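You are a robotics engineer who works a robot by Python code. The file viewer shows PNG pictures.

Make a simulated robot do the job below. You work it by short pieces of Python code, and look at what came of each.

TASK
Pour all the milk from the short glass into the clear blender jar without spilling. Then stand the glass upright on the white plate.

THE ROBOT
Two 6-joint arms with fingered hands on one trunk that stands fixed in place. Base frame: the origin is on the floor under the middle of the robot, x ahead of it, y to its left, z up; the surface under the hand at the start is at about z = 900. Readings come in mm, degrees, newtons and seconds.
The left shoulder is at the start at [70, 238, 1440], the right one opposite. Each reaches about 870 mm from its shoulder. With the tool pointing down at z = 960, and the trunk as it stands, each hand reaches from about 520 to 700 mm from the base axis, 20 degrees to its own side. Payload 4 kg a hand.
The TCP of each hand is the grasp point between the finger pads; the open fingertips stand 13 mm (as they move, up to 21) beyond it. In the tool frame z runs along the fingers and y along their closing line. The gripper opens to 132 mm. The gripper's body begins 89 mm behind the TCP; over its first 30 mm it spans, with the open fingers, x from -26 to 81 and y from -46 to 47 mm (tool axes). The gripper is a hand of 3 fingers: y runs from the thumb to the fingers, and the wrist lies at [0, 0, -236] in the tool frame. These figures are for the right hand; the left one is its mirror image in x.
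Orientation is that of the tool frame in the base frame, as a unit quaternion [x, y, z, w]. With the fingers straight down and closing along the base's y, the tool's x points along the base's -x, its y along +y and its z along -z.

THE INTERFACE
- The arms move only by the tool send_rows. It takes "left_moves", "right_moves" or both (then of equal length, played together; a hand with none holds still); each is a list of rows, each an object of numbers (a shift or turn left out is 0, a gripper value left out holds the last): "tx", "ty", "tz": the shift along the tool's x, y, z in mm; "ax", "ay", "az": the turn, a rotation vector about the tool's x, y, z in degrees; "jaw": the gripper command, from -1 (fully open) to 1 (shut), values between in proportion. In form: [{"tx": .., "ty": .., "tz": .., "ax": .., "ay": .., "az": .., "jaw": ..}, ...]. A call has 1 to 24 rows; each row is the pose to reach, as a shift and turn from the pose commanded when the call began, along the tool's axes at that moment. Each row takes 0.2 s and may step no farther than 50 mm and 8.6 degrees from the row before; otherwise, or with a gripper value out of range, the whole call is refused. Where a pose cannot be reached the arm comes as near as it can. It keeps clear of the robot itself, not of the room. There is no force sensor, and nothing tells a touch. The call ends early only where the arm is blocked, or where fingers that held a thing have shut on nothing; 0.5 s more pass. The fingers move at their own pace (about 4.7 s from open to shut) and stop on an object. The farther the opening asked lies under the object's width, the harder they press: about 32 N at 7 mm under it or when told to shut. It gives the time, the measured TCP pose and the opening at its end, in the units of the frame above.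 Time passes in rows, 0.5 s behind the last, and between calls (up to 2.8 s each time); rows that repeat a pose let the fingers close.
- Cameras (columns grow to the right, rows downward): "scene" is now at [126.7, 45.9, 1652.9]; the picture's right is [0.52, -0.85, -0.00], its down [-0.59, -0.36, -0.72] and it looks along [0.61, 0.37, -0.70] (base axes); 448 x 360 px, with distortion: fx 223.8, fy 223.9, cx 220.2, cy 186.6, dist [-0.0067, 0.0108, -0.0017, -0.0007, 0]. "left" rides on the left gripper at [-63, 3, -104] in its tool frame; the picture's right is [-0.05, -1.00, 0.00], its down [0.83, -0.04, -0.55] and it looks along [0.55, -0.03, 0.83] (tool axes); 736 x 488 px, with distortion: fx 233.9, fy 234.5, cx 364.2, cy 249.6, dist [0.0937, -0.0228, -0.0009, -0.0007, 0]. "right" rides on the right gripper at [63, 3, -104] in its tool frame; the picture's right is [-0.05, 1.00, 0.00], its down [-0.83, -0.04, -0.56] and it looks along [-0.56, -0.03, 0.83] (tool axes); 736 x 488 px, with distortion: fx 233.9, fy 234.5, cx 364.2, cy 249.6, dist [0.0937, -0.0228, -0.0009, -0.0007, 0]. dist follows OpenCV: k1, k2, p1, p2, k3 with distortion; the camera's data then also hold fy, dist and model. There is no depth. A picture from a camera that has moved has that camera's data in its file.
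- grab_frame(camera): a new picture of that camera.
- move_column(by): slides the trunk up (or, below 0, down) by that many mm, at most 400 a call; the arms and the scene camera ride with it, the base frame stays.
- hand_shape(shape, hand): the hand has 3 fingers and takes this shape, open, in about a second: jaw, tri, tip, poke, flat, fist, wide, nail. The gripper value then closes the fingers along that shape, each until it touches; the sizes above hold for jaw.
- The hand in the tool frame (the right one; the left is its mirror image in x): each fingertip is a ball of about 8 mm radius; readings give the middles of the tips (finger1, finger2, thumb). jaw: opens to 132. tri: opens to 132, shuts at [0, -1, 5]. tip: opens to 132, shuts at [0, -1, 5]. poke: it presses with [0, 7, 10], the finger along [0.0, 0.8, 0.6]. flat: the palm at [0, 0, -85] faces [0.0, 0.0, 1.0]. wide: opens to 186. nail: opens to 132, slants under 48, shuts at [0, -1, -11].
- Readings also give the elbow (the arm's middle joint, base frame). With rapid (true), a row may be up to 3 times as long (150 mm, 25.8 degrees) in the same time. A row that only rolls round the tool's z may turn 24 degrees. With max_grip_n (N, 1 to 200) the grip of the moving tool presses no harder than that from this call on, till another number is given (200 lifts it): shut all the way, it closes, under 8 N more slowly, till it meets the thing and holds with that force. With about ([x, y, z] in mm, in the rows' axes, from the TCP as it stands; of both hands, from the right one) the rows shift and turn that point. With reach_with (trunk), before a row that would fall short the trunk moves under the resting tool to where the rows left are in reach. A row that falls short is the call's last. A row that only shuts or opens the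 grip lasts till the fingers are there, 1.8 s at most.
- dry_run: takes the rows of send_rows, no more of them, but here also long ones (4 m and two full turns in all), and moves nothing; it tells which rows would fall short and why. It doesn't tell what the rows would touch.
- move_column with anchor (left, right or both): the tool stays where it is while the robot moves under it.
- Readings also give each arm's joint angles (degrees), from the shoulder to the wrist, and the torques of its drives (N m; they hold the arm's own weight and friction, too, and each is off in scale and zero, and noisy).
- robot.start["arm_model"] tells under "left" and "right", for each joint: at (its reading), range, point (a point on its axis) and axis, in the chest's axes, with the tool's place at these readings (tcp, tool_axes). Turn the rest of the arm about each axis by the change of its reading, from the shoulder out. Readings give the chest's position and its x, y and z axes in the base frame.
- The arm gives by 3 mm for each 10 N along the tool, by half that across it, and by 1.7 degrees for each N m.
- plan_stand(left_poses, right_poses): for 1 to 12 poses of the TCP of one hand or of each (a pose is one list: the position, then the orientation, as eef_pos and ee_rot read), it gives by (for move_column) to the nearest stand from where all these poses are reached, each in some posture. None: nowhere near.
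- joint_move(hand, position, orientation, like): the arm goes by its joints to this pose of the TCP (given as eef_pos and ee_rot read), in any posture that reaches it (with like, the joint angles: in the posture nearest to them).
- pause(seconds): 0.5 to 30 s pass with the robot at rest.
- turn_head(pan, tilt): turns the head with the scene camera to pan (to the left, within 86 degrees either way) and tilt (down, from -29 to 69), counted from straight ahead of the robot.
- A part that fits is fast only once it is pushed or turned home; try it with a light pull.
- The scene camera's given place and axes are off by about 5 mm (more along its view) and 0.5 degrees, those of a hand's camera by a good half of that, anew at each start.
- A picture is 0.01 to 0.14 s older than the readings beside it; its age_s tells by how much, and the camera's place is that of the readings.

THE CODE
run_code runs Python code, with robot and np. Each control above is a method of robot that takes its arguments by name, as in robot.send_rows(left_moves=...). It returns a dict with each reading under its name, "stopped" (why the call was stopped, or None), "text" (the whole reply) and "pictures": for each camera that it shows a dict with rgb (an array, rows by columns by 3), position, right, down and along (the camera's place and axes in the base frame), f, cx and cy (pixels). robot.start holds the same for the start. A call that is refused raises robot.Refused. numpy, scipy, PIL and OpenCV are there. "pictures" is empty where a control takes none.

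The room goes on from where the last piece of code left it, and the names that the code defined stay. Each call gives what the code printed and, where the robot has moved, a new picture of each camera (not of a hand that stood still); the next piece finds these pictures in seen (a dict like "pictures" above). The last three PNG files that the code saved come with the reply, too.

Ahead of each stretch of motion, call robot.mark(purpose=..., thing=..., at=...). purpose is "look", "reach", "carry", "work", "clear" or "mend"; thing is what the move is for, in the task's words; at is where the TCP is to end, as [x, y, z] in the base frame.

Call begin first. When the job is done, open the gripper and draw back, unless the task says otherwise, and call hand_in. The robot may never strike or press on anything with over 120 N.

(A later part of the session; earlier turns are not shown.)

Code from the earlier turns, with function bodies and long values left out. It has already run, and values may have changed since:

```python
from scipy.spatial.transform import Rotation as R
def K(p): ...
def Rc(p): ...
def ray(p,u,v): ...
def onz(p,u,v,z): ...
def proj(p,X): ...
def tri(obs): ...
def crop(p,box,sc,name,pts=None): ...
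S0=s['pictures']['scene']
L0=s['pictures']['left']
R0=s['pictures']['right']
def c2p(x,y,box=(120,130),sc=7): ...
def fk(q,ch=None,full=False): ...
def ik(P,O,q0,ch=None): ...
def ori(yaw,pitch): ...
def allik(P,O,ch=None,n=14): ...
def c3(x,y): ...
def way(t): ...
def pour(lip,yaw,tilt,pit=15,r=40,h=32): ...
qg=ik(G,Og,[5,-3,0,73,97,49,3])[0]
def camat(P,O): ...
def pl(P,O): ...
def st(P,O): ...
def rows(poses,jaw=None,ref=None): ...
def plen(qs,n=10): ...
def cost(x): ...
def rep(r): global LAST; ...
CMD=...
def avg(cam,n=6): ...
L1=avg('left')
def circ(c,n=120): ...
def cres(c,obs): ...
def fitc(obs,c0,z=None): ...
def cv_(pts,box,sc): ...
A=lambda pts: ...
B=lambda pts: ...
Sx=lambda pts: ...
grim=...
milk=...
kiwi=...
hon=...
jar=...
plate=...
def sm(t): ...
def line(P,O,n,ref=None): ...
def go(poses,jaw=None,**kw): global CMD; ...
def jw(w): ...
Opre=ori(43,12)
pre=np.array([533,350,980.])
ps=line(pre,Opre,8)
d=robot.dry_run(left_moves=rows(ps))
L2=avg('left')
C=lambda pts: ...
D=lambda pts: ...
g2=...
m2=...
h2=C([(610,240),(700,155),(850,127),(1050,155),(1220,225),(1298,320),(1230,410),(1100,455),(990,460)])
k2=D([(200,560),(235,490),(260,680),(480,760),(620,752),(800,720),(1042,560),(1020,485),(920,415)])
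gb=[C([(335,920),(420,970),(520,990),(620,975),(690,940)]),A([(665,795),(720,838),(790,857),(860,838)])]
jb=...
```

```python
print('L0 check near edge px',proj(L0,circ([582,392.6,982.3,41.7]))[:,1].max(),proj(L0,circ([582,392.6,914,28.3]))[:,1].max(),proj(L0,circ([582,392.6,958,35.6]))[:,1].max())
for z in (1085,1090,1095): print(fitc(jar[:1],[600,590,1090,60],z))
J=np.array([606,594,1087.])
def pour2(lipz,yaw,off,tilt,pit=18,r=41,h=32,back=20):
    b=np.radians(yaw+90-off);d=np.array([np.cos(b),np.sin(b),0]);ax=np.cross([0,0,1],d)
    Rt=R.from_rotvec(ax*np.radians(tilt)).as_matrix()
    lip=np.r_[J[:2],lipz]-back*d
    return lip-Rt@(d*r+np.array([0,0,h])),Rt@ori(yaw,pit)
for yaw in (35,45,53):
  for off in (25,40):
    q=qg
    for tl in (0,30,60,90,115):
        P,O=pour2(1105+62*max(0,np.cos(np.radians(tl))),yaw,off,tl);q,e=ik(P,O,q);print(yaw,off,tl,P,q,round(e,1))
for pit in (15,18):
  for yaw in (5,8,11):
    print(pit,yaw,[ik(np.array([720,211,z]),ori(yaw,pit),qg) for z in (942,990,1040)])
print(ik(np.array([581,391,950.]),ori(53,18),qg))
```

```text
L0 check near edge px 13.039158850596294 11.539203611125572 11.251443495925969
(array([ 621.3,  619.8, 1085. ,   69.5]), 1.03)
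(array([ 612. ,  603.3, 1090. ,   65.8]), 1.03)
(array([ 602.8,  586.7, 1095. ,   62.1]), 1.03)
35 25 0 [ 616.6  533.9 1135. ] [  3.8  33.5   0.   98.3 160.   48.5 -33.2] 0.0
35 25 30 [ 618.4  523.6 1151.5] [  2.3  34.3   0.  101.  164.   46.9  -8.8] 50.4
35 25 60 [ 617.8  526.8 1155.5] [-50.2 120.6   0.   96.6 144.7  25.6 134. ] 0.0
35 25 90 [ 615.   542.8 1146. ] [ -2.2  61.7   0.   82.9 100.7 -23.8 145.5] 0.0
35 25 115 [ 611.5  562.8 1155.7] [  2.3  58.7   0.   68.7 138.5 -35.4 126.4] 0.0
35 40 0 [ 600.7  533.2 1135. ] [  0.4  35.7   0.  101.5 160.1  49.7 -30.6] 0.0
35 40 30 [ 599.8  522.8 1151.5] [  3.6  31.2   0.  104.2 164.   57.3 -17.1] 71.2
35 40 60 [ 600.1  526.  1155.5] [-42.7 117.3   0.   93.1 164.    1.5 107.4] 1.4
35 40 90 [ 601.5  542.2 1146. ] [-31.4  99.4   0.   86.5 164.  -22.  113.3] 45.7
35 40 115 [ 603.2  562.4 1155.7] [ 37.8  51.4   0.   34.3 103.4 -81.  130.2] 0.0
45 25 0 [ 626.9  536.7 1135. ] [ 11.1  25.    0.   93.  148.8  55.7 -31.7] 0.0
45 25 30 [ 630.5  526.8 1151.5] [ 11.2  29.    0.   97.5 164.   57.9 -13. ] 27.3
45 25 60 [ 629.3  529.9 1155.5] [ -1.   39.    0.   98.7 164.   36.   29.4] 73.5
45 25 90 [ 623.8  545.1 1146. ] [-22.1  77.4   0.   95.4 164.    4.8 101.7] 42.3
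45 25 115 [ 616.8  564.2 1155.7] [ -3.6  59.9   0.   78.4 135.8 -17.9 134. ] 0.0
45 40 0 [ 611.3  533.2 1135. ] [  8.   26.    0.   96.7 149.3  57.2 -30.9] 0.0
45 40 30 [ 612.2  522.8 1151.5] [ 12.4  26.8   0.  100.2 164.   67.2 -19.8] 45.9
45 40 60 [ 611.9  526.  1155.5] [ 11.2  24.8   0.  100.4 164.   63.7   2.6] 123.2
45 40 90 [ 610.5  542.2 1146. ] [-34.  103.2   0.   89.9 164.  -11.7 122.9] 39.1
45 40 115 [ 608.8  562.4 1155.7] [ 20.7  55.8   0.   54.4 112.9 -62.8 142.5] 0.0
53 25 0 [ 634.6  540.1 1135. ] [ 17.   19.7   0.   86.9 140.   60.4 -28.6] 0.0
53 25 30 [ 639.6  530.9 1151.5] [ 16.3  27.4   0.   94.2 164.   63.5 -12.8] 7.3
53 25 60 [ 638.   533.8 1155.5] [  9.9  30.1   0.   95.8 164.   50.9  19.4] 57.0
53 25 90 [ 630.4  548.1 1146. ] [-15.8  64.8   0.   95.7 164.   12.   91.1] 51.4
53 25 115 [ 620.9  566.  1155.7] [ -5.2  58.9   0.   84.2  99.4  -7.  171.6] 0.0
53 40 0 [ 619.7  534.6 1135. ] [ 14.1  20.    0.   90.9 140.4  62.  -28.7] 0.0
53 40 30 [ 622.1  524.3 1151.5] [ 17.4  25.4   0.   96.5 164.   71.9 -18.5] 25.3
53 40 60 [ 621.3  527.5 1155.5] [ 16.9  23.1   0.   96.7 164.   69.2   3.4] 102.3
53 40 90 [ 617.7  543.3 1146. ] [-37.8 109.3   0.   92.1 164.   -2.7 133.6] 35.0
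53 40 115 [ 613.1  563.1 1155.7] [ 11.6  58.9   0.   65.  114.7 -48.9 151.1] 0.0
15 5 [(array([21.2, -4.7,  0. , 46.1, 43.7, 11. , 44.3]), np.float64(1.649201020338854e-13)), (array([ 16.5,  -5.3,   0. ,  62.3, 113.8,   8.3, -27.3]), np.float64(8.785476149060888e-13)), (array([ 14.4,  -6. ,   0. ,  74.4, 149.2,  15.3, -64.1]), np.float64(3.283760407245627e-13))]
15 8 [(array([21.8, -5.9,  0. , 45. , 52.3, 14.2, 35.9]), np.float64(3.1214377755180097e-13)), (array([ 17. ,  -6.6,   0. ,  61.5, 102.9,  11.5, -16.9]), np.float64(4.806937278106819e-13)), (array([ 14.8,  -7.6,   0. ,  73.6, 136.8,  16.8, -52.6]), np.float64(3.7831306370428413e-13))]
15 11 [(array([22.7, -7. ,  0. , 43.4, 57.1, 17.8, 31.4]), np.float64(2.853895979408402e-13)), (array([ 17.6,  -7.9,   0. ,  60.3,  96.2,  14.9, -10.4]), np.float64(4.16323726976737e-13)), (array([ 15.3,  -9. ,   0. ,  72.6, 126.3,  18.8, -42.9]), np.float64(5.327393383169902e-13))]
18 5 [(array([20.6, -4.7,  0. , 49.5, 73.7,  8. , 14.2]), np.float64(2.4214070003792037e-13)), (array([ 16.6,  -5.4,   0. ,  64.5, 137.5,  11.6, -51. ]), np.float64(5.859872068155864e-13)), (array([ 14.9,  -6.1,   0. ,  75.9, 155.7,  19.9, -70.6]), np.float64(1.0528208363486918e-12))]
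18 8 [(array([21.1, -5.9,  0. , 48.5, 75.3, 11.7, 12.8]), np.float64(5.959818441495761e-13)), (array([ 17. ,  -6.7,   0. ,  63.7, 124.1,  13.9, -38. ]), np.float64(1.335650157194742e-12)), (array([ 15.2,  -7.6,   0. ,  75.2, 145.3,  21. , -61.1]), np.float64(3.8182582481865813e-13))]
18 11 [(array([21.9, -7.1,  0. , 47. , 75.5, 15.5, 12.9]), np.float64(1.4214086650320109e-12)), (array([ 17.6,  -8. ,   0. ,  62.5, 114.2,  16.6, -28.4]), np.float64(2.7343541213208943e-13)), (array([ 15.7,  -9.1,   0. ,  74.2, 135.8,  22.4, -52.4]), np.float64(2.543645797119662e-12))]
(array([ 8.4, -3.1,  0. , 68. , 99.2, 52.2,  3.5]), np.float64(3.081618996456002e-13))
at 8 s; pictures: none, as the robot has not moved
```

```python
J=np.array([606,593,1093.])
def pour3(lipz,yaw,off,tilt,pit=18,r=41,h=32,back=20):
    b=np.radians(yaw-90+off);d=np.array([np.cos(b),np.sin(b),0]);ax=np.cross([0,0,1],d)
    Rt=R.from_rotvec(ax*np.radians(tilt)).as_matrix()
    lip=np.r_[J[:2],lipz]-back*d
    return lip-Rt@(d*r+np.array([0,0,h])),Rt@ori(yaw,pit)
for yaw in (45,53):
  for off in (10,20,30):
    q=qg
    for tl in (0,30,60,90,115):
        P,O=pour3(1110+62*max(0,np.cos(np.radians(tl))),yaw,off,tl,16);q,e=ik(P,O,q);print(yaw,off,tl,P,q,round(e,1),st(P,O))
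for yaw in (3,6,9):
  for z in (942,1000):
    print(yaw,z,robot.dry_run(left_moves=rows([(np.array([600,350,1030.]),ori(40,16)),(np.array([720,211,1000.]),ori(yaw,16)),(np.array([720,211,z]),ori(yaw,16))]))['text'].split('\n')[0])
```

```text
45 10 0 [ 556.  628. 1140.] [ -5.5  48.9   0.   98.1 158.7  52.8 -12.3] 0.0 by: 0.0
45 10 30 [ 547.4  634.  1156.5] [  0.5  45.8   0.   99.2 160.5  65.6 -48.5] 0.0 by: 0.0
45 10 60 [ 550.1  632.1 1160.5] [  8.5  35.7   0.   94.3 148.1  71.9 -81.6] 0.0 by: 0.0
45 10 90 [ 563.4  622.8 1151. ] [  15.    25.4    0.    83.6  128.5   70.7 -106.2] 0.0 by: 0.0
45 10 115 [ 580.1  611.2 1160.7] [  19.6   20.1    0.    75.4  113.4   69.  -123.8] 0.0 by: -100.0
45 20 0 [ 550.7  618.8 1140. ] [ -6.8  48.8   0.  100.2 158.1  54.3 -11.8] 0.0 by: 0.0
45 20 30 [ 541.2  623.2 1156.5] [  2.   44.8   0.  101.3 164.   71.1 -51.2] 5.5 by: 0.0
45 20 60 [ 544.2  621.8 1160.5] [ 13.6  34.5   0.   94.7 154.6  82.4 -87.3] 0.0 by: 0.0
45 20 90 [ 558.9  615.  1151. ] [  23.8   22.6    0.    79.4  133.    83.4 -113. ] 0.0 by: -100.0
45 20 115 [ 577.3  606.4 1160.7] [  31.8   16.5    0.    64.5  115.6   82.8 -128.7] 0.0 by: -200.0
45 30 0 [ 547.1  608.8 1140. ] [ -7.6  48.1   0.  102.1 157.4  55.7 -11.9] 0.0 by: 0.0
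45 30 30 [ 536.9  611.5 1156.5] [  4.8  41.4   0.  102.1 164.   76.4 -53.6] 16.2 by: 0.0
45 30 60 [ 540.1  610.7 1160.5] [ 19.4  33.5   0.   93.2 160.   91.8 -89.7] 0.0 by: 0.0
45 30 90 [ 555.8  606.5 1151. ] [  33.6   21.2    0.    71.2  136.8   94.5 -114.7] 0.0 by: -100.0
45 30 115 [ 575.4  601.2 1160.7] [  47.4   15.     0.    44.4  118.6   93.6 -125.7] 0.0 by: -200.0
53 10 0 [ 551.6  620.7 1140. ] [ -0.4  41.2   0.   97.8 153.   61.4 -15.7] 0.0 by: 0.0
53 10 30 [ 542.3  625.5 1156.5] [  5.9  38.1   0.   97.7 152.9  73.2 -50.6] 0.0 by: 0.0
53 10 60 [ 545.2  624.  1160.5] [ 13.5  29.6   0.   90.9 140.3  78.1 -81.7] 0.0 by: 0.0
53 10 90 [ 559.7  616.6 1151. ] [  20.4   21.2    0.    77.8  122.3   76.8 -104.5] 0.0 by: -100.0
53 10 115 [ 577.8  607.4 1160.7] [  25.7   16.9    0.    67.5  108.4   75.5 -121.5] 0.0 by: -200.0
53 20 0 [ 547.7  610.8 1140. ] [ -1.2  40.4   0.   99.7 152.3  62.7 -15.9] 0.0 by: 0.0
53 20 30 [ 537.6  613.9 1156.5] [  7.2  38.3   0.  100.  158.1  78.7 -53. ] 0.0 by: 0.0
53 20 60 [ 540.8  612.9 1160.5] [ 18.7  28.6   0.   90.5 146.2  87.7 -86.3] 0.0 by: 0.0
53 20 90 [ 556.3  608.2 1151. ] [  29.4   19.3    0.    71.9  127.2   88.4 -109.3] 0.0 by: -200.0
53 20 115 [ 575.7  602.3 1160.7] [  39.2   14.5    0.    52.8  111.8   88.1 -123.3] 0.0 by: -200.0
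53 30 0 [ 545.5  600.4 1140. ] [ -1.6  39.1   0.  101.2 151.2  63.8 -16.5] 0.0 by: 0.0
53 30 30 [ 535.   601.7 1156.5] [  9.   38.2   0.  101.5 162.9  83.6 -54. ] 0.0 by: 0.0
53 30 60 [ 538.3  601.3 1160.5] [ 24.3  28.1   0.   88.5 151.7  96.3 -87.6] 0.0 by: 0.0
53 30 90 [ 554.4  599.3 1151. ] [  39.5   18.8    0.    62.1  132.5   98.2 -109.1] 0.0 by: -100.0
53 30 115 [ 574.6  596.9 1160.7] [  65.5   13.8    0.    10.8  115.7   92.9 -109.3] 0.3 by: None
3 942 every row is in reach
3 1000 every row is in reach
6 942 every row is in reach
6 1000 every row is in reach
9 942 every row is in reach
9 1000 every row is in reach
at 8 s; pictures: scene
```

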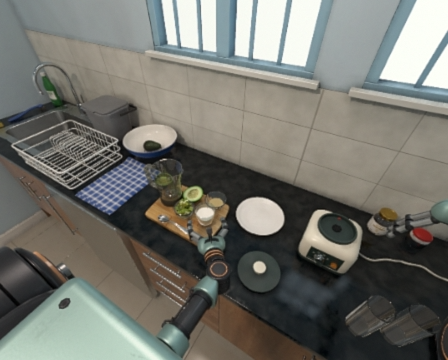

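```python
G=np.array([580.7,391.0,951.]);Og=ori(52.5,16)
ps=line(G,Og,9)
d=robot.dry_run(left_moves=rows(ps));print(d['text'])
if 'every row' in d['text']:
    robot.mark(purpose='reach',thing='short glass of milk',at=[float(x) for x in G])
    go(ps,jaw=jw(98),max_grip_n=15)
    L3=avg('left');crop(L3,(180,90,560,330),4,'a.png')
```

```text
every row is in reach
left fingertips at the last pose, as now bent (base frame): [[538.0, 434.0, 961.0], [534.0, 429.0, 938.0], [631.0, 357.0, 950.0]]
stopped None
clock 10.4
left_eef_pos [579.4, 390.7, 951.5]
left_ee_rot [-0.353, 0.717, 0.264, 0.539]
left_gripper_width 96.4
left_fingertips [[-12.1, 57.2, 5.0], [12.1, 56.8, 4.9], [-0.3, -58.5, 3.9]]
left_joint angles [7.3, -3.1, 0.0, 68.3, 96.0, 51.5, 6.1]
left_joint torques [10.02, 1.14, -0.37, 5.61, -0.76, 0.06, -0.16]
chest position [4.4, 0.0, 1438.6]
err [-1.3 -0.3  0.5] [-0.2  0.  -0.2]
at 10 s; pictures: scene, left, a.png
```

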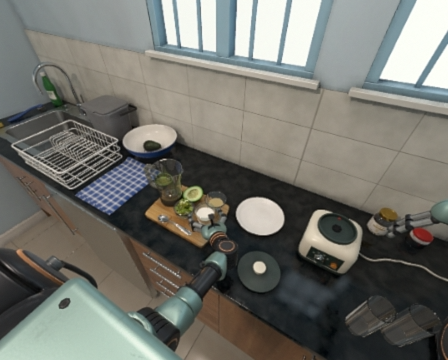

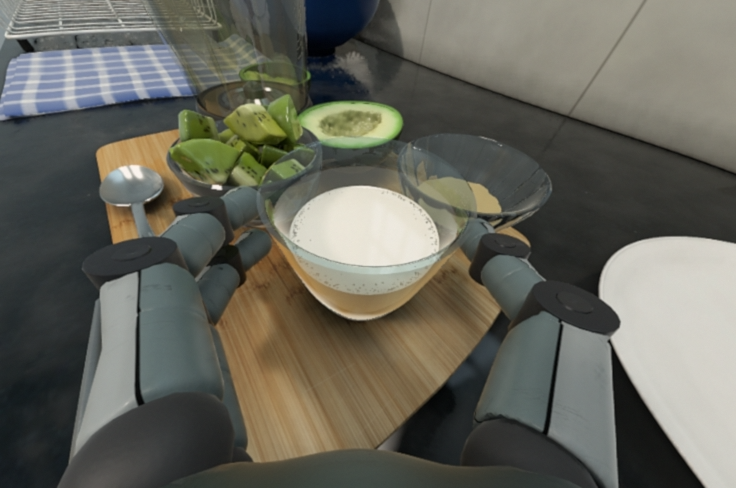

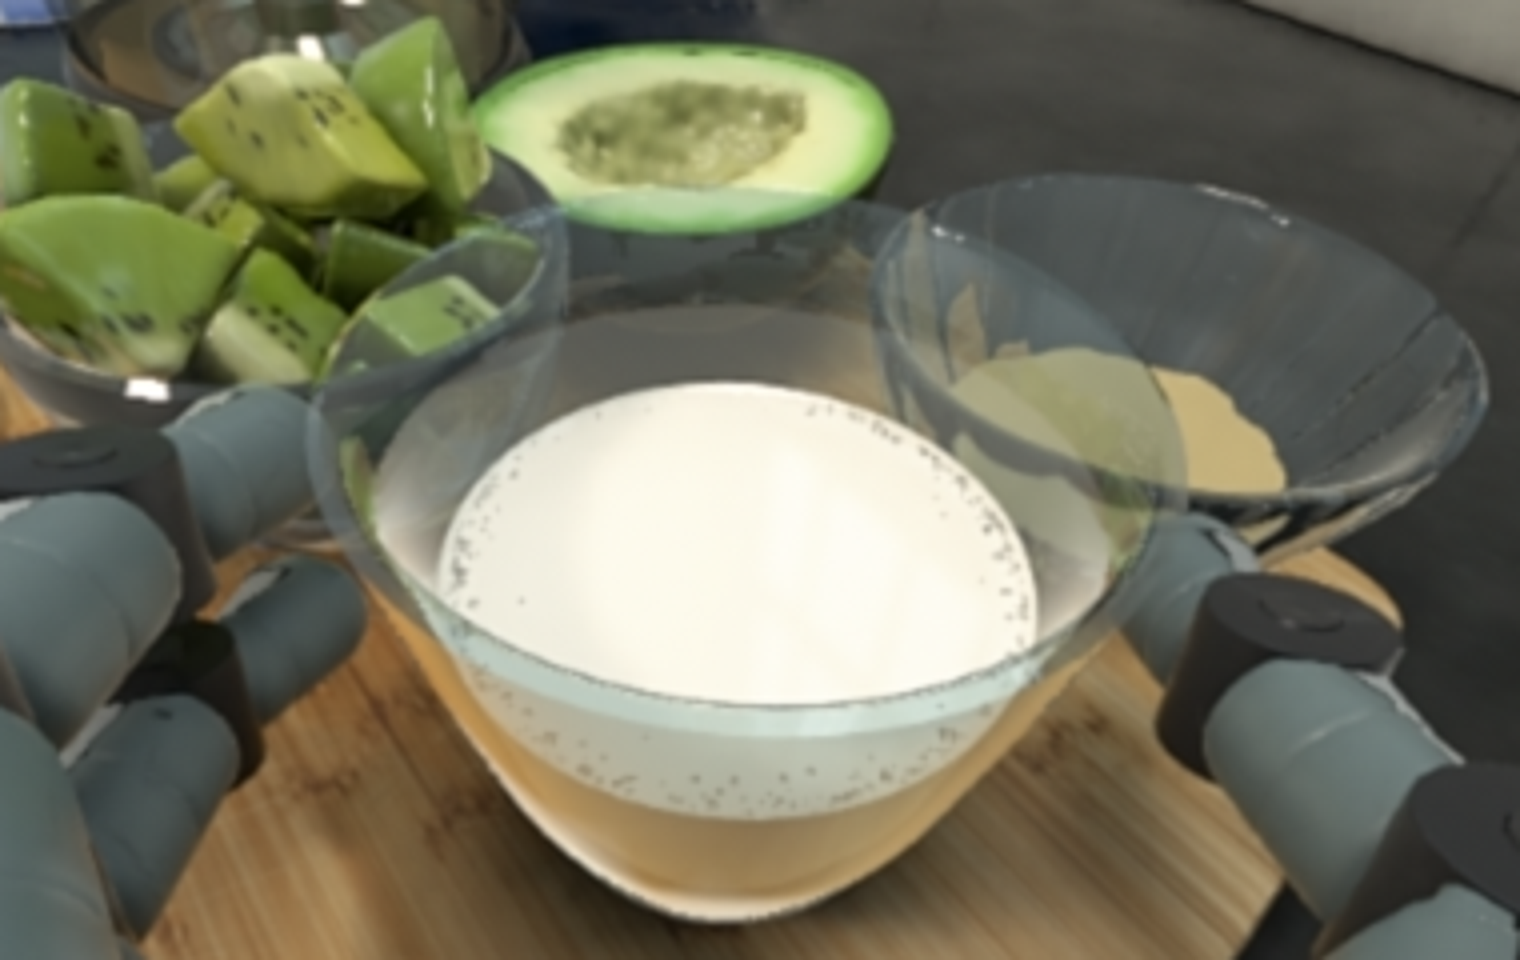

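```python
E=lambda pts:(L3,cv_(pts,(180,90),4))
g3=E([(305,430),(340,335),(440,245),(560,203),(700,186),(850,198),(1000,250),(1130,345),(1187,480),(1130,610),(1000,700),(780,737),(560,700),(450,640),(345,545)])
m3=E([(438,570),(480,475),(580,405),(720,381),(860,405),(980,480),(1040,610),(900,790),(750,820),(600,790),(500,715)])
for n,o,c0 in(('grim',[grim[0],g2,g3],[582,392,982,41]),('grim23',[g2,g3],[582,392,982,41]),('milk',[milk[0],m2,m3],[582,392,958,35])):
    c,e=fitc(o,c0);print(n,c,e)
gb3=gb+[E([(600,880),(660,912),(730,924),(800,915),(860,885)])]
print('base',fitc(gb3,[582,392,914,28]))
Pm=np.array(LAST['left_eef_pos']);Om=R.from_quat(LAST['left_ee_rot']).as_matrix()
hd=np.array([np.cos(np.radians(52.5)),np.sin(np.radians(52.5)),0]);lf=np.cross([0,0,1],hd)
for t in LAST['left_fingertips']:
    X=Pm+Om@np.array(t);print(X,'fwd',(X-c[:3])@hd,'lat',(X-c[:3])@lf,proj(L3,X)[0],(proj(L3,X)[0]+.5-[180,90])*4)
```

```text
grim [577.6 389.8 985.1  41. ] 1.38
grim23 [575.7 387.8 986.7  39.7] 0.75
milk [578.4 390.4 960.8  35.1] 0.87
base (array([578.6, 389.6, 920.2,  27.5]), 1.16)
[539.1 432.1 961.6] fwd 9.19612603273225 lat 56.595800951292375 [248.6 207.7] [276.6 473. ]
[535.3 426.4 938.4] fwd 2.352303015047917 lat 56.16936477581676 [259.6 249.8] [320.5 641.1]
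[628.1 358.  950.8] fwd 4.527742708738564 lat -59.1130326342859 [478.  240.7] [1193.9  604.8]
at 10 s; pictures: none, as the robot has not moved
```

```python
go([(G,Og)]*2,jaw=1,max_grip_n=18)
L4=avg('left');crop(L4,(180,90,560,330),4,'a.png')
```

```text
stopped None
clock 12.8
left_eef_pos [579.7, 390.7, 951.0]
left_ee_rot [-0.353, 0.717, 0.265, 0.54]
left_gripper_width 60.6
left_fingertips [[-12.2, 38.8, 5.6], [11.8, 35.8, 4.8], [0.2, -40.8, 4.3]]
left_joint angles [7.4, -3.1, 0.0, 68.1, 95.9, 51.4, 6.2]
left_joint torques [9.92, 0.16, -0.25, 5.86, -0.95, 0.06, -0.05]
chest position [4.2, 0.0, 1438.6]
err [-1.  -0.3  0. ] [-0.1 -0.  -0.1]
at 13 s; pictures: scene, left, a.png
```

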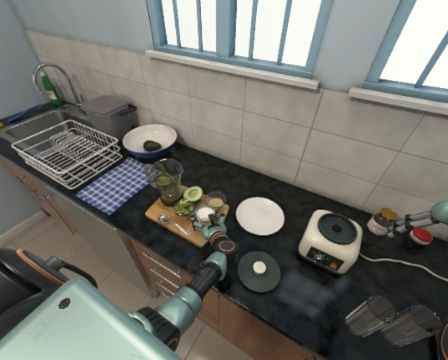

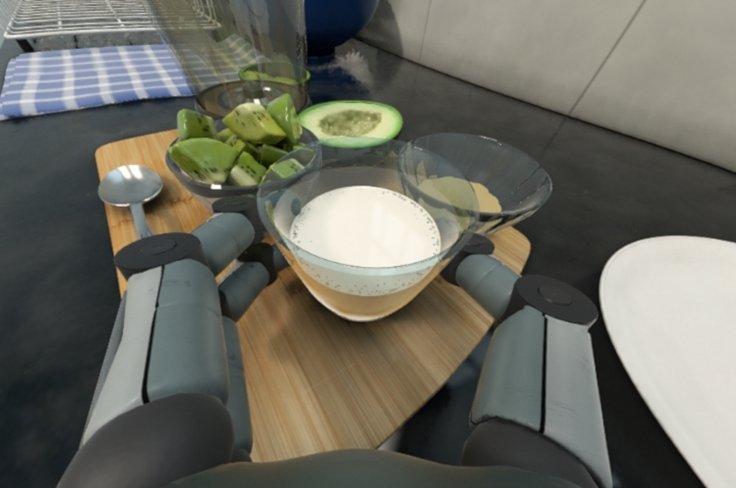

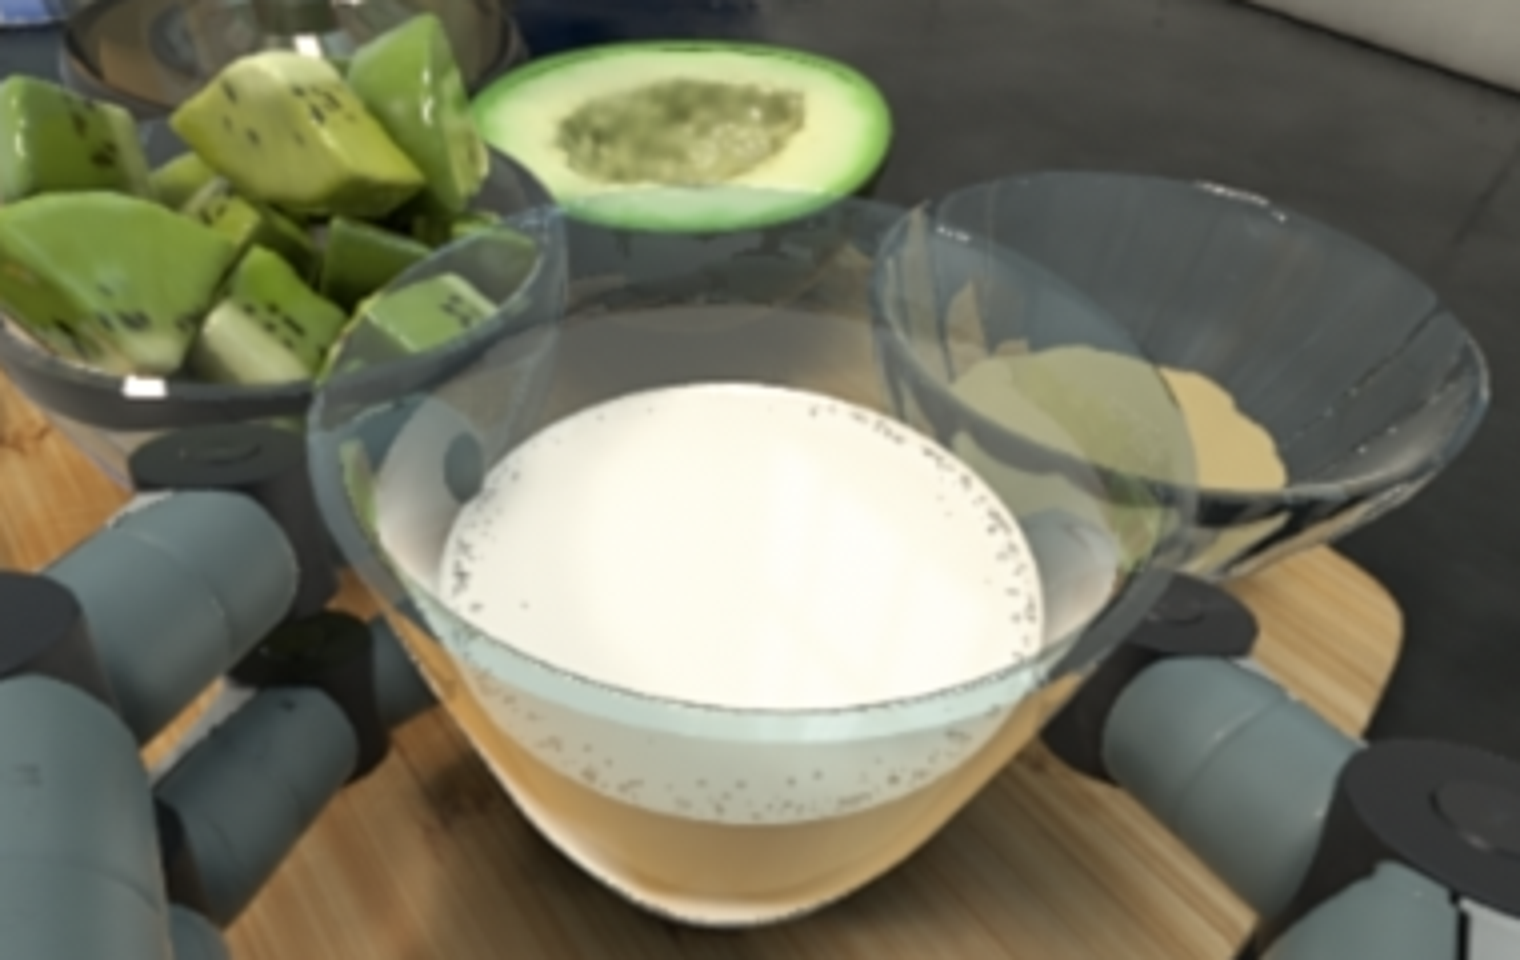

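```python
Pgr=np.array(LAST['left_eef_pos']);Ogr=R.from_quat(LAST['left_ee_rot']).as_matrix();TQ0=LAST['left_joint torques']
def bez(cp,t):
    cp=[np.array(c,float) for c in cp]
    while len(cp)>1: cp=[a+(b-a)*t for a,b in zip(cp[:-1],cp[1:])]
    return cp[0]
W2=np.array([560,490,1155.])
n=18
ps=[(bez([G,G+[-3,-3,110],[570,400,1155],W2],sm(t)),Og) for t in np.arange(1,n+1)/n]
for p in ps[::2]: print(p[0],ik(p[0],Og,qg)[0])
d=robot.dry_run(left_moves=rows(ps));print(d['text'])
if 'every row' in d['text']:
    robot.mark(purpose='carry',thing='short glass of milk',at=[548,612,1150])
    go(ps)
    L5=avg('left');crop(L5,(180,70,560,340),4,'a.png')
```

```text
[580.6 390.9 953.9] [ 8.  -3.2  0.  67.7 96.  51.8  5.8]
[580.  390.6 975.1] [ 6.6 -3.5  0.  73.5 99.1 52.4  0.3]
[ 578.5  391.3 1011. ] [  4.9  -3.8   0.   82.1 104.   53.7  -8.3]
[ 576.2  395.4 1053.5] [  3.8  -3.6   0.   91.1 109.5  55.9 -17.6]
[ 573.   405.6 1094.2] [  3.7  -2.2   0.   98.8 115.3  58.9 -25.7]
[ 569.2  423.3 1126.1] [  4.    1.3   0.  104.3 121.4  62.3 -31.2]
[ 565.4  447.  1145.5] [  4.1   6.7   0.  107.4 127.6  65.3 -33.3]
[ 562.2  471.3 1153.5] [  3.8  12.6   0.  108.5 132.9  67.3 -32.7]
[ 560.3  487.6 1155. ] [  3.4  16.4   0.  108.5 136.   67.9 -31.3]
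every row is in reach
left fingertips at the last pose, as now bent (base frame): [[534.0, 520.0, 1165.0], [532.0, 513.0, 1142.0], [595.0, 468.0, 1154.0]]
stopped None
clock 17.4
left_eef_pos [560.7, 489.6, 1153.5]
left_ee_rot [-0.353, 0.718, 0.264, 0.539]
left_gripper_width 60.4
left_fingertips [[-11.6, 38.2, 5.6], [11.8, 35.8, 4.8], [0.2, -40.8, 4.3]]
left_joint angles [2.6, 17.2, 0.0, 109.5, 136.8, 68.2, -31.1]
left_joint torques [9.27, 5.59, -0.55, 7.15, -1.32, -0.47, -0.12]
chest position [4.6, 0.6, 1438.9]
err [ 0.7 -0.4 -1.5] [-0.2  0.1 -0.2]
at 17 s; pictures: scene, left, a.png
```

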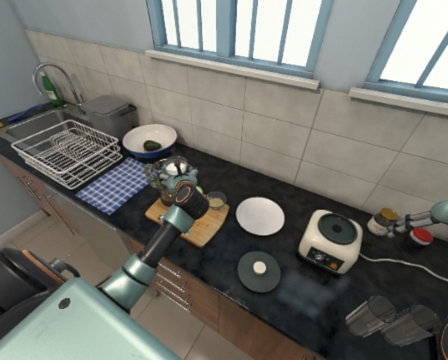

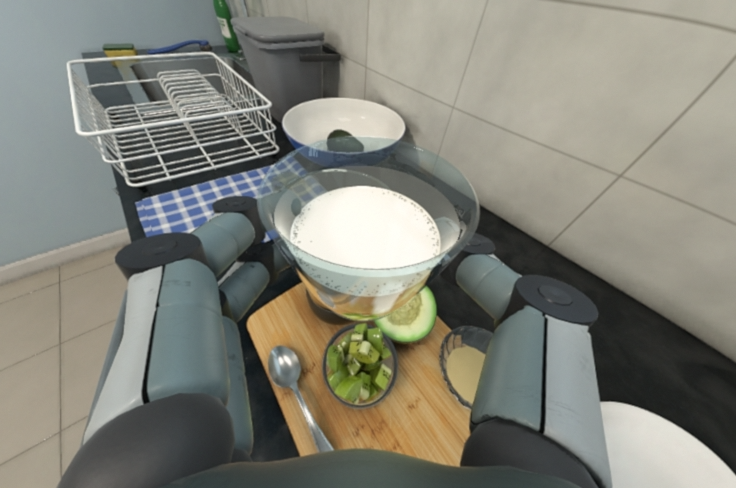

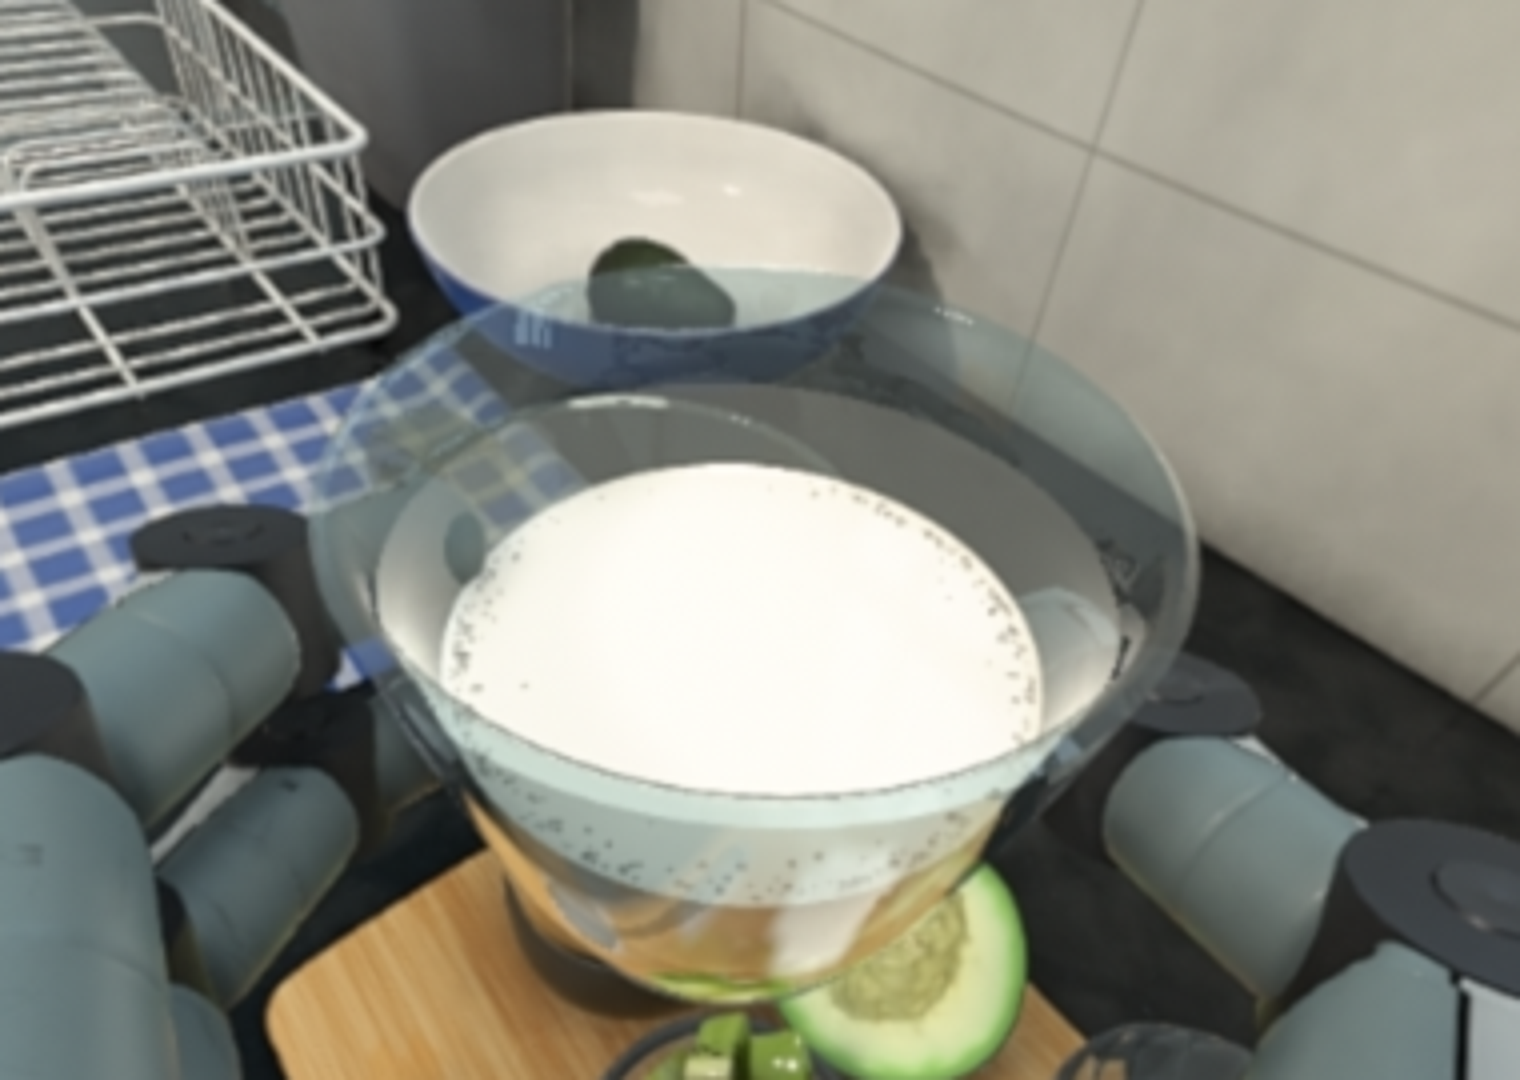

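```python
F=lambda pts:(L5,cv_(pts,(180,70),4))
j5=F([(440,460),(490,425),(570,398),(660,398),(740,415),(830,462)])
print(fitc([jar[0],j5],[604,590,1093,62]),fitc(jar+[j5],[604,590,1093,62]))
print(fitc([j5],[604,590,1093,62],1094))
J=np.array([603,588,1094.]);JR=62
# glass model in the level grasp frame (fwd, left, up) about the TCP
GC=np.array([-2.5,0.]);RIMH=35;RIMR=40;BOT=-37
def gl_pts():
    out=[]
    for h in np.linspace(BOT,RIMH,13):
        out.append(circ([GC[0],GC[1],h,30+(h-BOT)/(RIMH-BOT)*11],36))
    return np.vstack(out)
Ol=ori(0,16)
GP=gl_pts()@Ol   # tool frame
HP=[([0,-41,4],9),([0,-52,-18],15),([0,-56,-45],19),([0,-45,-70],13),([0,-30,-95],26),([0,0,-100],28),([0,30,-95],26),([-68,0,-115],24),([32,0,-118],18),([0,0,-160],36),([0,0,-200],38),([0,0,-236],42)]
for x in(-12,12): HP+=[([x,38,5],9),([x,50,-18],15),([x,55,-45],19),([x,45,-70],13)]
def jardist(X):
    r=np.linalg.norm(X[:,:2]-J[:2],axis=1);dz=np.maximum(X[:,2]-J[2],0);return np.hypot(r-JR,dz)
def clear(P,O):
    return jardist(P+GP@O.T).min(),(jardist(P+np.array([h[0] for h in HP])@O.T)-[h[1] for h in HP]).min()
YAW=52.5;OFF=18
b=np.radians(YAW-90+OFF);dd=np.array([np.cos(b),np.sin(b),0]);axp=np.cross([0,0,1],dd)
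LIP0=hd*GC[0]+dd*RIMR+[0,0,RIMH]
from scipy.interpolate import PchipInterpolator as PC
TT=[0,15,30,45,60,75,90,105,120]
lipz=PC(TT,[86,82,73,60,45,29,18,16,18])
back=PC(TT,[34,24,19,19,20,20,19,16,14])
def pp_(tl):
    Rt=R.from_rotvec(axp*np.radians(tl)).as_matrix()
    lip=J+[0,0,float(lipz(tl))]-float(back(tl))*dd
    return lip-Rt@LIP0,Rt@Og
q=ik(W2,Og,qg)[0]
for tl in TT:
    P,O=pp_(tl);q,e=ik(P,O,q);print(tl,P,q,round(e,1),np.array(clear(P,O)))
print(robot.dry_run(left_moves=rows([pp_(t) for t in TT]))['text'])
```

```text
(array([ 600. ,  580.7, 1096.7,   61. ]), 1.06) (array([ 599.8,  580.8, 1096.8,   60.8]), 1.01)
(array([ 606.1,  588.3, 1094. ,   57.6]), 0.42)
0 [ 534.8  614.7 1145. ] [ -4.7  44.6   0.  102.5 154.6  63.8 -13. ] 0.0 [14.1 44.5]
15 [ 536.9  613.9 1152.3] [  0.7  42.3   0.  102.3 158.3  71.  -33.6] 0.0 [16.5 41. ]
30 [ 537.4  613.8 1156.3] [  6.3  38.5   0.  100.3 157.4  77.6 -52.6] 0.0 [15.7 33.7]
45 [ 536.4  614.1 1157. ] [ 11.4  34.    0.   96.8 152.8  82.6 -69.7] 0.0 [22.1 23.1]
60 [ 537.9  613.6 1155.5] [ 16.3  29.    0.   91.6 145.4  85.5 -85.1] 0.0 [25.7 12.3]
75 [ 543.5  611.6 1151.8] [ 21.2  24.1   0.   84.2 136.3  86.5 -98.3] 0.0 [23.4  2.4]
90 [ 552.9  608.3 1151.2] [  26.3   19.9    0.    75.4  126.8   86.4 -109.3] 0.0 [23.5 -1.2]
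105 [ 566.4  603.5 1156.9] [  31.9   16.4    0.    65.2  117.2   86.1 -118.8] 0.0 [32.2  3. ]
120 [ 580.5  598.5 1163.5] [  37.4   13.9    0.    54.   108.1   85.6 -126.6] 0.0 [42.1  9.9]
every row is in reach
left fingertips at the last pose, as now bent (base frame): [[611.0, 608.0, 1188.0], [590.0, 609.0, 1199.0], [558.0, 597.0, 1129.0]]
at 17 s; pictures: scene
```

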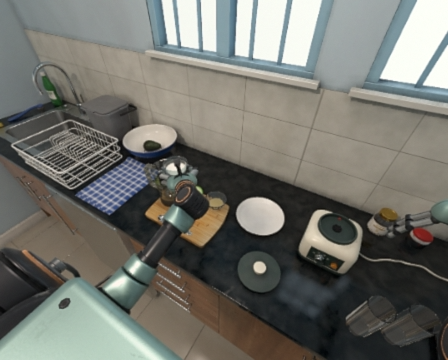

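```python
Pm=np.array(LAST['left_eef_pos']);Om=R.from_quat(LAST['left_ee_rot']).as_matrix()
for (u,v),x in(((555,295),-14),((476,243),-11),((598,315),-14),((495,246),-11)):
    o=Om.T@(L5['position']-Pm);d_=Om.T@ray(L5,u,v);print(o+d_*(x-o[0])/d_[0])
J=np.array([602,585,1096.]);JR=61
lipz=PC(TT,[88,83,74,61,48,39,31,25,22])
back=PC(TT,[34,24,19,18,18,17,15,13,12])
for tl in TT:
    P,O=pp_(tl);print(tl,P,np.array(clear(P,O)))
Pe,Oe=pp_(20);n=14;ps=[]
for t in np.arange(1,n+1)/n:
    u=sm(t);tl=20*sm(np.clip((t-.35)/.65,0,1))
    ps.append((W2+(Pe-W2)*u,R.from_rotvec(axp*np.radians(tl)).as_matrix()@Og))
print(np.array([clear(*p) for p in ps]).min(0))
d=robot.dry_run(left_moves=rows(ps));print(d['text'])
if 'every row' in d['text']:
    robot.mark(purpose='carry',thing='short glass of milk',at=[float(x) for x in Pe])
    go(ps)
    L6=avg('left');S6=avg('scene')
    crop(L6,(200,100,580,400),4,'a.png',proj(L6,circ([*J,JR],60)))
    crop(S6,(120,140,230,250),10,'b.png',proj(S6,circ([*J,JR],60)))
```

```text
[-14.  -55.9 -49.8]
[-11.  -47.  -16.1]
[-14.  -62.4 -56.9]
[-11.  -54.2 -18. ]
0 [ 533.8  611.7 1149. ] [16. 46.]
15 [ 535.9  610.9 1155.3] [17.3 41.6]
30 [ 536.4  610.8 1159.3] [16.9 34.2]
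45 [ 536.3  610.8 1160. ] [22.8 24. ]
60 [ 538.8  609.9 1160.5] [28.3 15.3]
75 [ 545.3  607.6 1163.8] [33.  12.4]
90 [ 555.7  603.9 1166.2] [36.7 12. ]
105 [ 568.2  599.5 1167.9] [41.3 11.6]
120 [ 581.4  594.8 1169.5] [44.5 13.9]
[17.  39.5]
every row is in reach
left fingertips at the last pose, as now bent (base frame): [[516.0, 639.0, 1178.0], [506.0, 635.0, 1157.0], [568.0, 590.0, 1142.0]]
stopped None
clock 20.6
left_eef_pos [535.3, 611.7, 1157.5]
left_ee_rot [-0.273, 0.779, 0.36, 0.435]
left_gripper_width 60.4
left_fingertips [[-11.6, 38.2, 5.6], [11.8, 35.8, 4.8], [0.2, -40.8, 4.3]]
left_joint angles [1.3, 42.0, 0.0, 104.0, 159.0, 74.8, -39.4]
left_joint torques [8.79, 12.05, -0.14, 5.52, -1.33, -0.32, -0.02]
chest position [4.6, 2.5, 1439.8]
err [-0.9  0.9  0.5] [-0.2 -0.  -0.1]
at 21 s; pictures: scene, left, a.png, b.png
```

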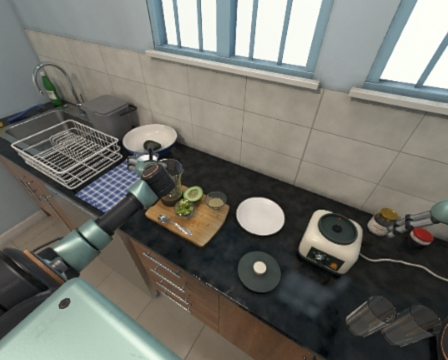

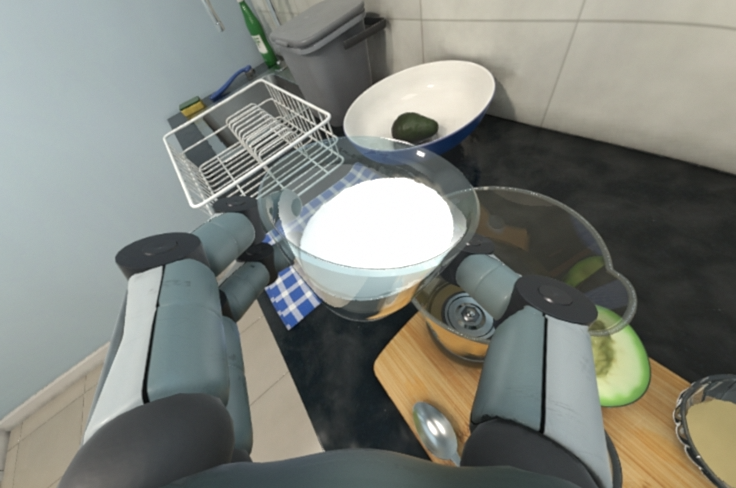

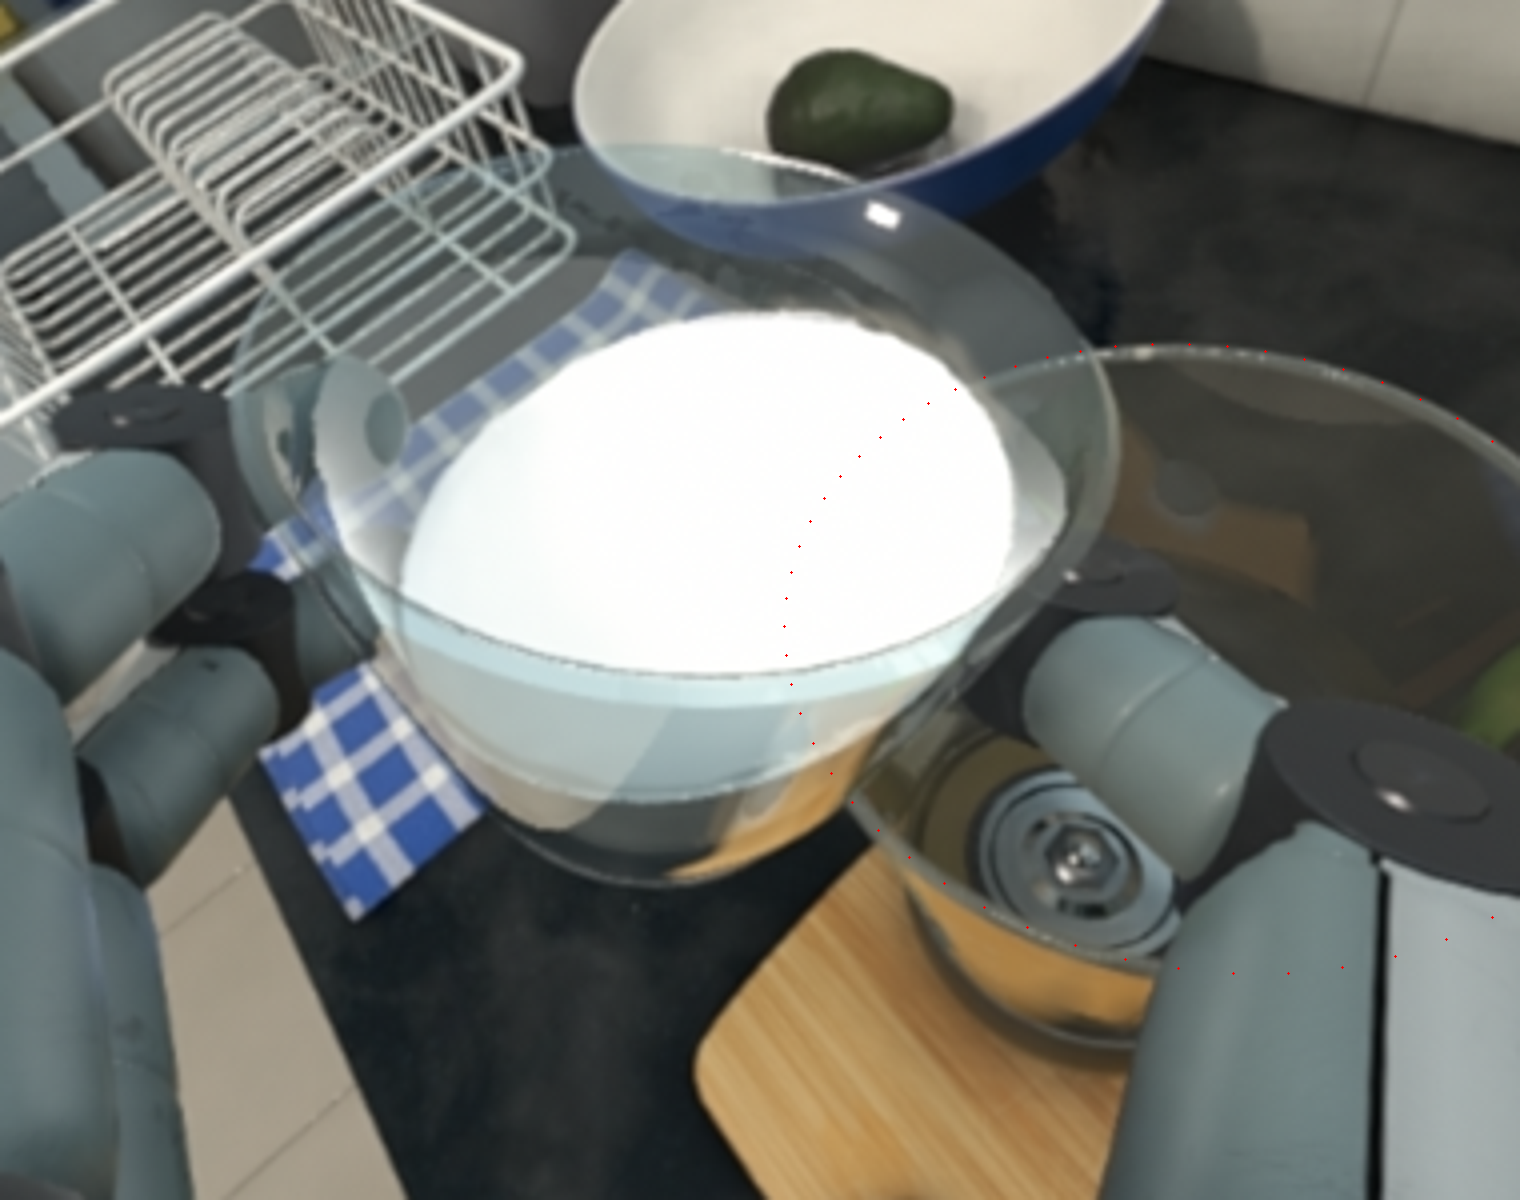

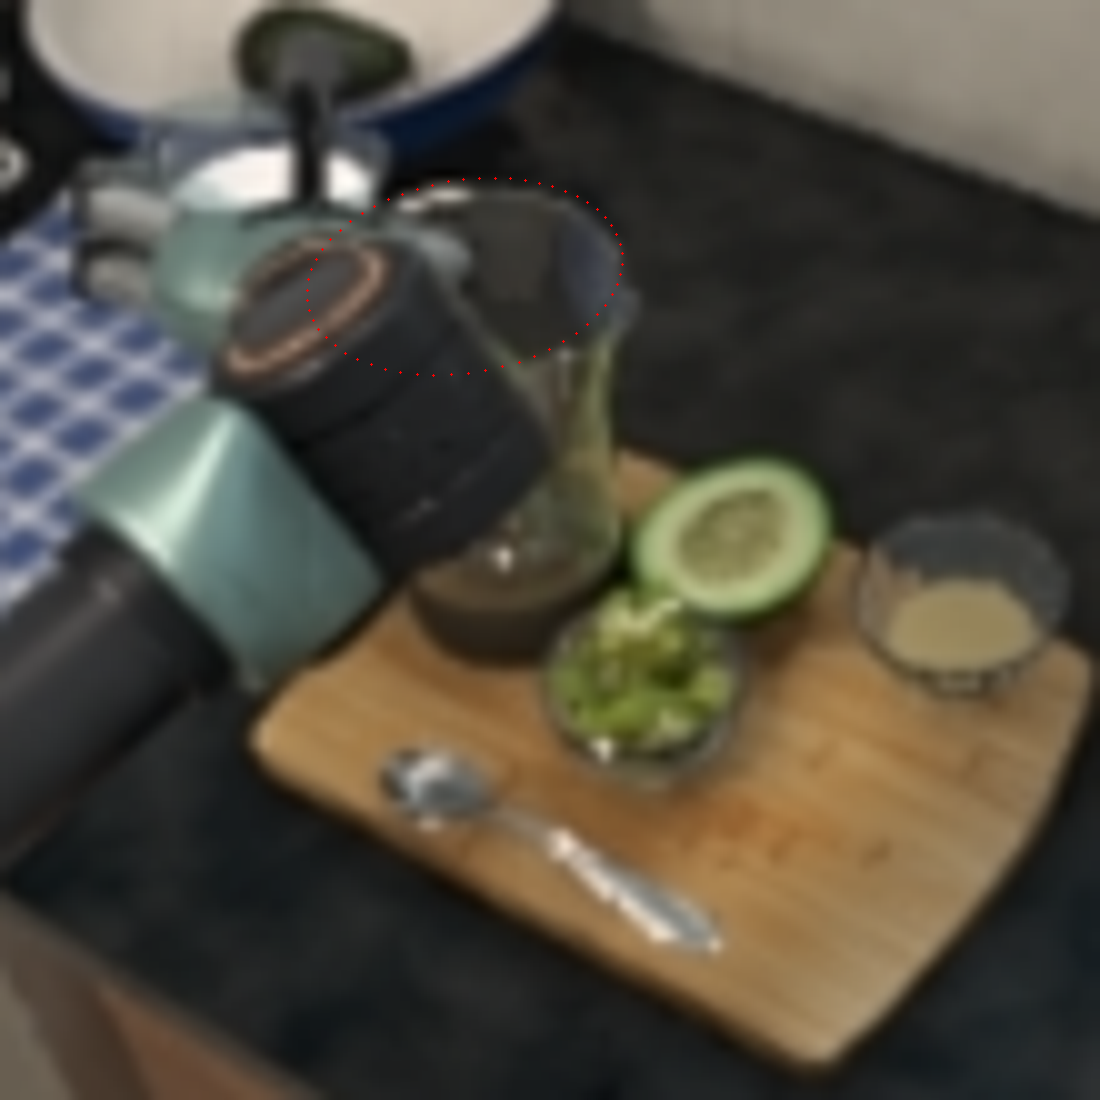

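```python
steps=np.array([2.5,3.8,3.8]+[3.3]*15+[4,5,6,6.5,6.5,4.4]);tls=20+np.cumsum(steps);print(tls)
ps=[pp_(t) for t in tls]
d=robot.dry_run(left_moves=rows(ps));print(d['text'])
if 'every row' in d['text']:
    robot.mark(purpose='work',thing='pour the milk from the short glass into the blender jar',at=[float(x) for x in ps[-1][0]])
    r=go(ps)
    print(r['pictures'].keys())
    if 'left' in r['pictures']: crop(r['pictures']['left'],(200,0,736,400),3,'a.png')
```

```text
[ 22.5  26.3  30.1  33.4  36.7  40.   43.3  46.6  49.9  53.2  56.5  59.8
  63.1  66.4  69.7  73.   76.3  79.6  83.6  88.6  94.6 101.1 107.6 112. ]
every row is in reach
left fingertips at the last pose, as now bent (base frame): [[602.0, 608.0, 1196.0], [579.0, 609.0, 1205.0], [556.0, 594.0, 1132.0]]
stopped None
clock 26.3
left_eef_pos [574.4, 597.1, 1169.2]
left_ee_rot [0.159, 0.75, 0.622, -0.16]
left_gripper_width 60.4
left_fingertips [[-11.6, 38.2, 5.6], [11.8, 35.8, 4.8], [0.2, -40.8, 4.3]]
left_joint angles [33.6, 14.9, 0.0, 63.8, 113.1, 87.4, -124.9]
left_joint torques [14.96, 5.74, -0.39, 6.45, -1.34, 0.01, -0.1]
chest position [5.7, 0.8, 1438.4]
err [ 0.1 -0.2  0.4] [-0.2 -0.1  0.1]
dict_keys([])
at 26 s; pictures: scene, left
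```

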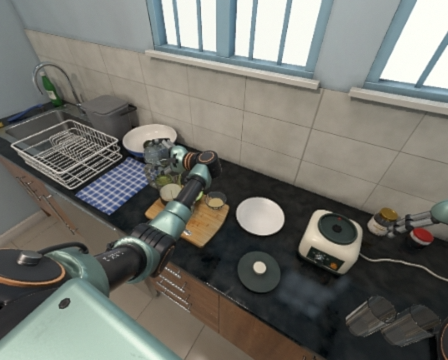

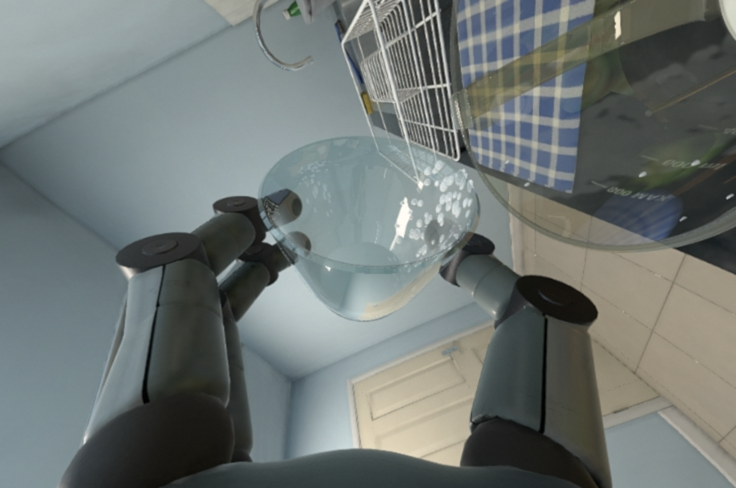

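```python
L7=avg('left');S7=avg('scene')
crop(L7,(240,90,600,340),4,'a.png');crop(S7,(120,130,240,255),10,'b.png')
```

```text
at 27 s; pictures: a.png, b.png
```

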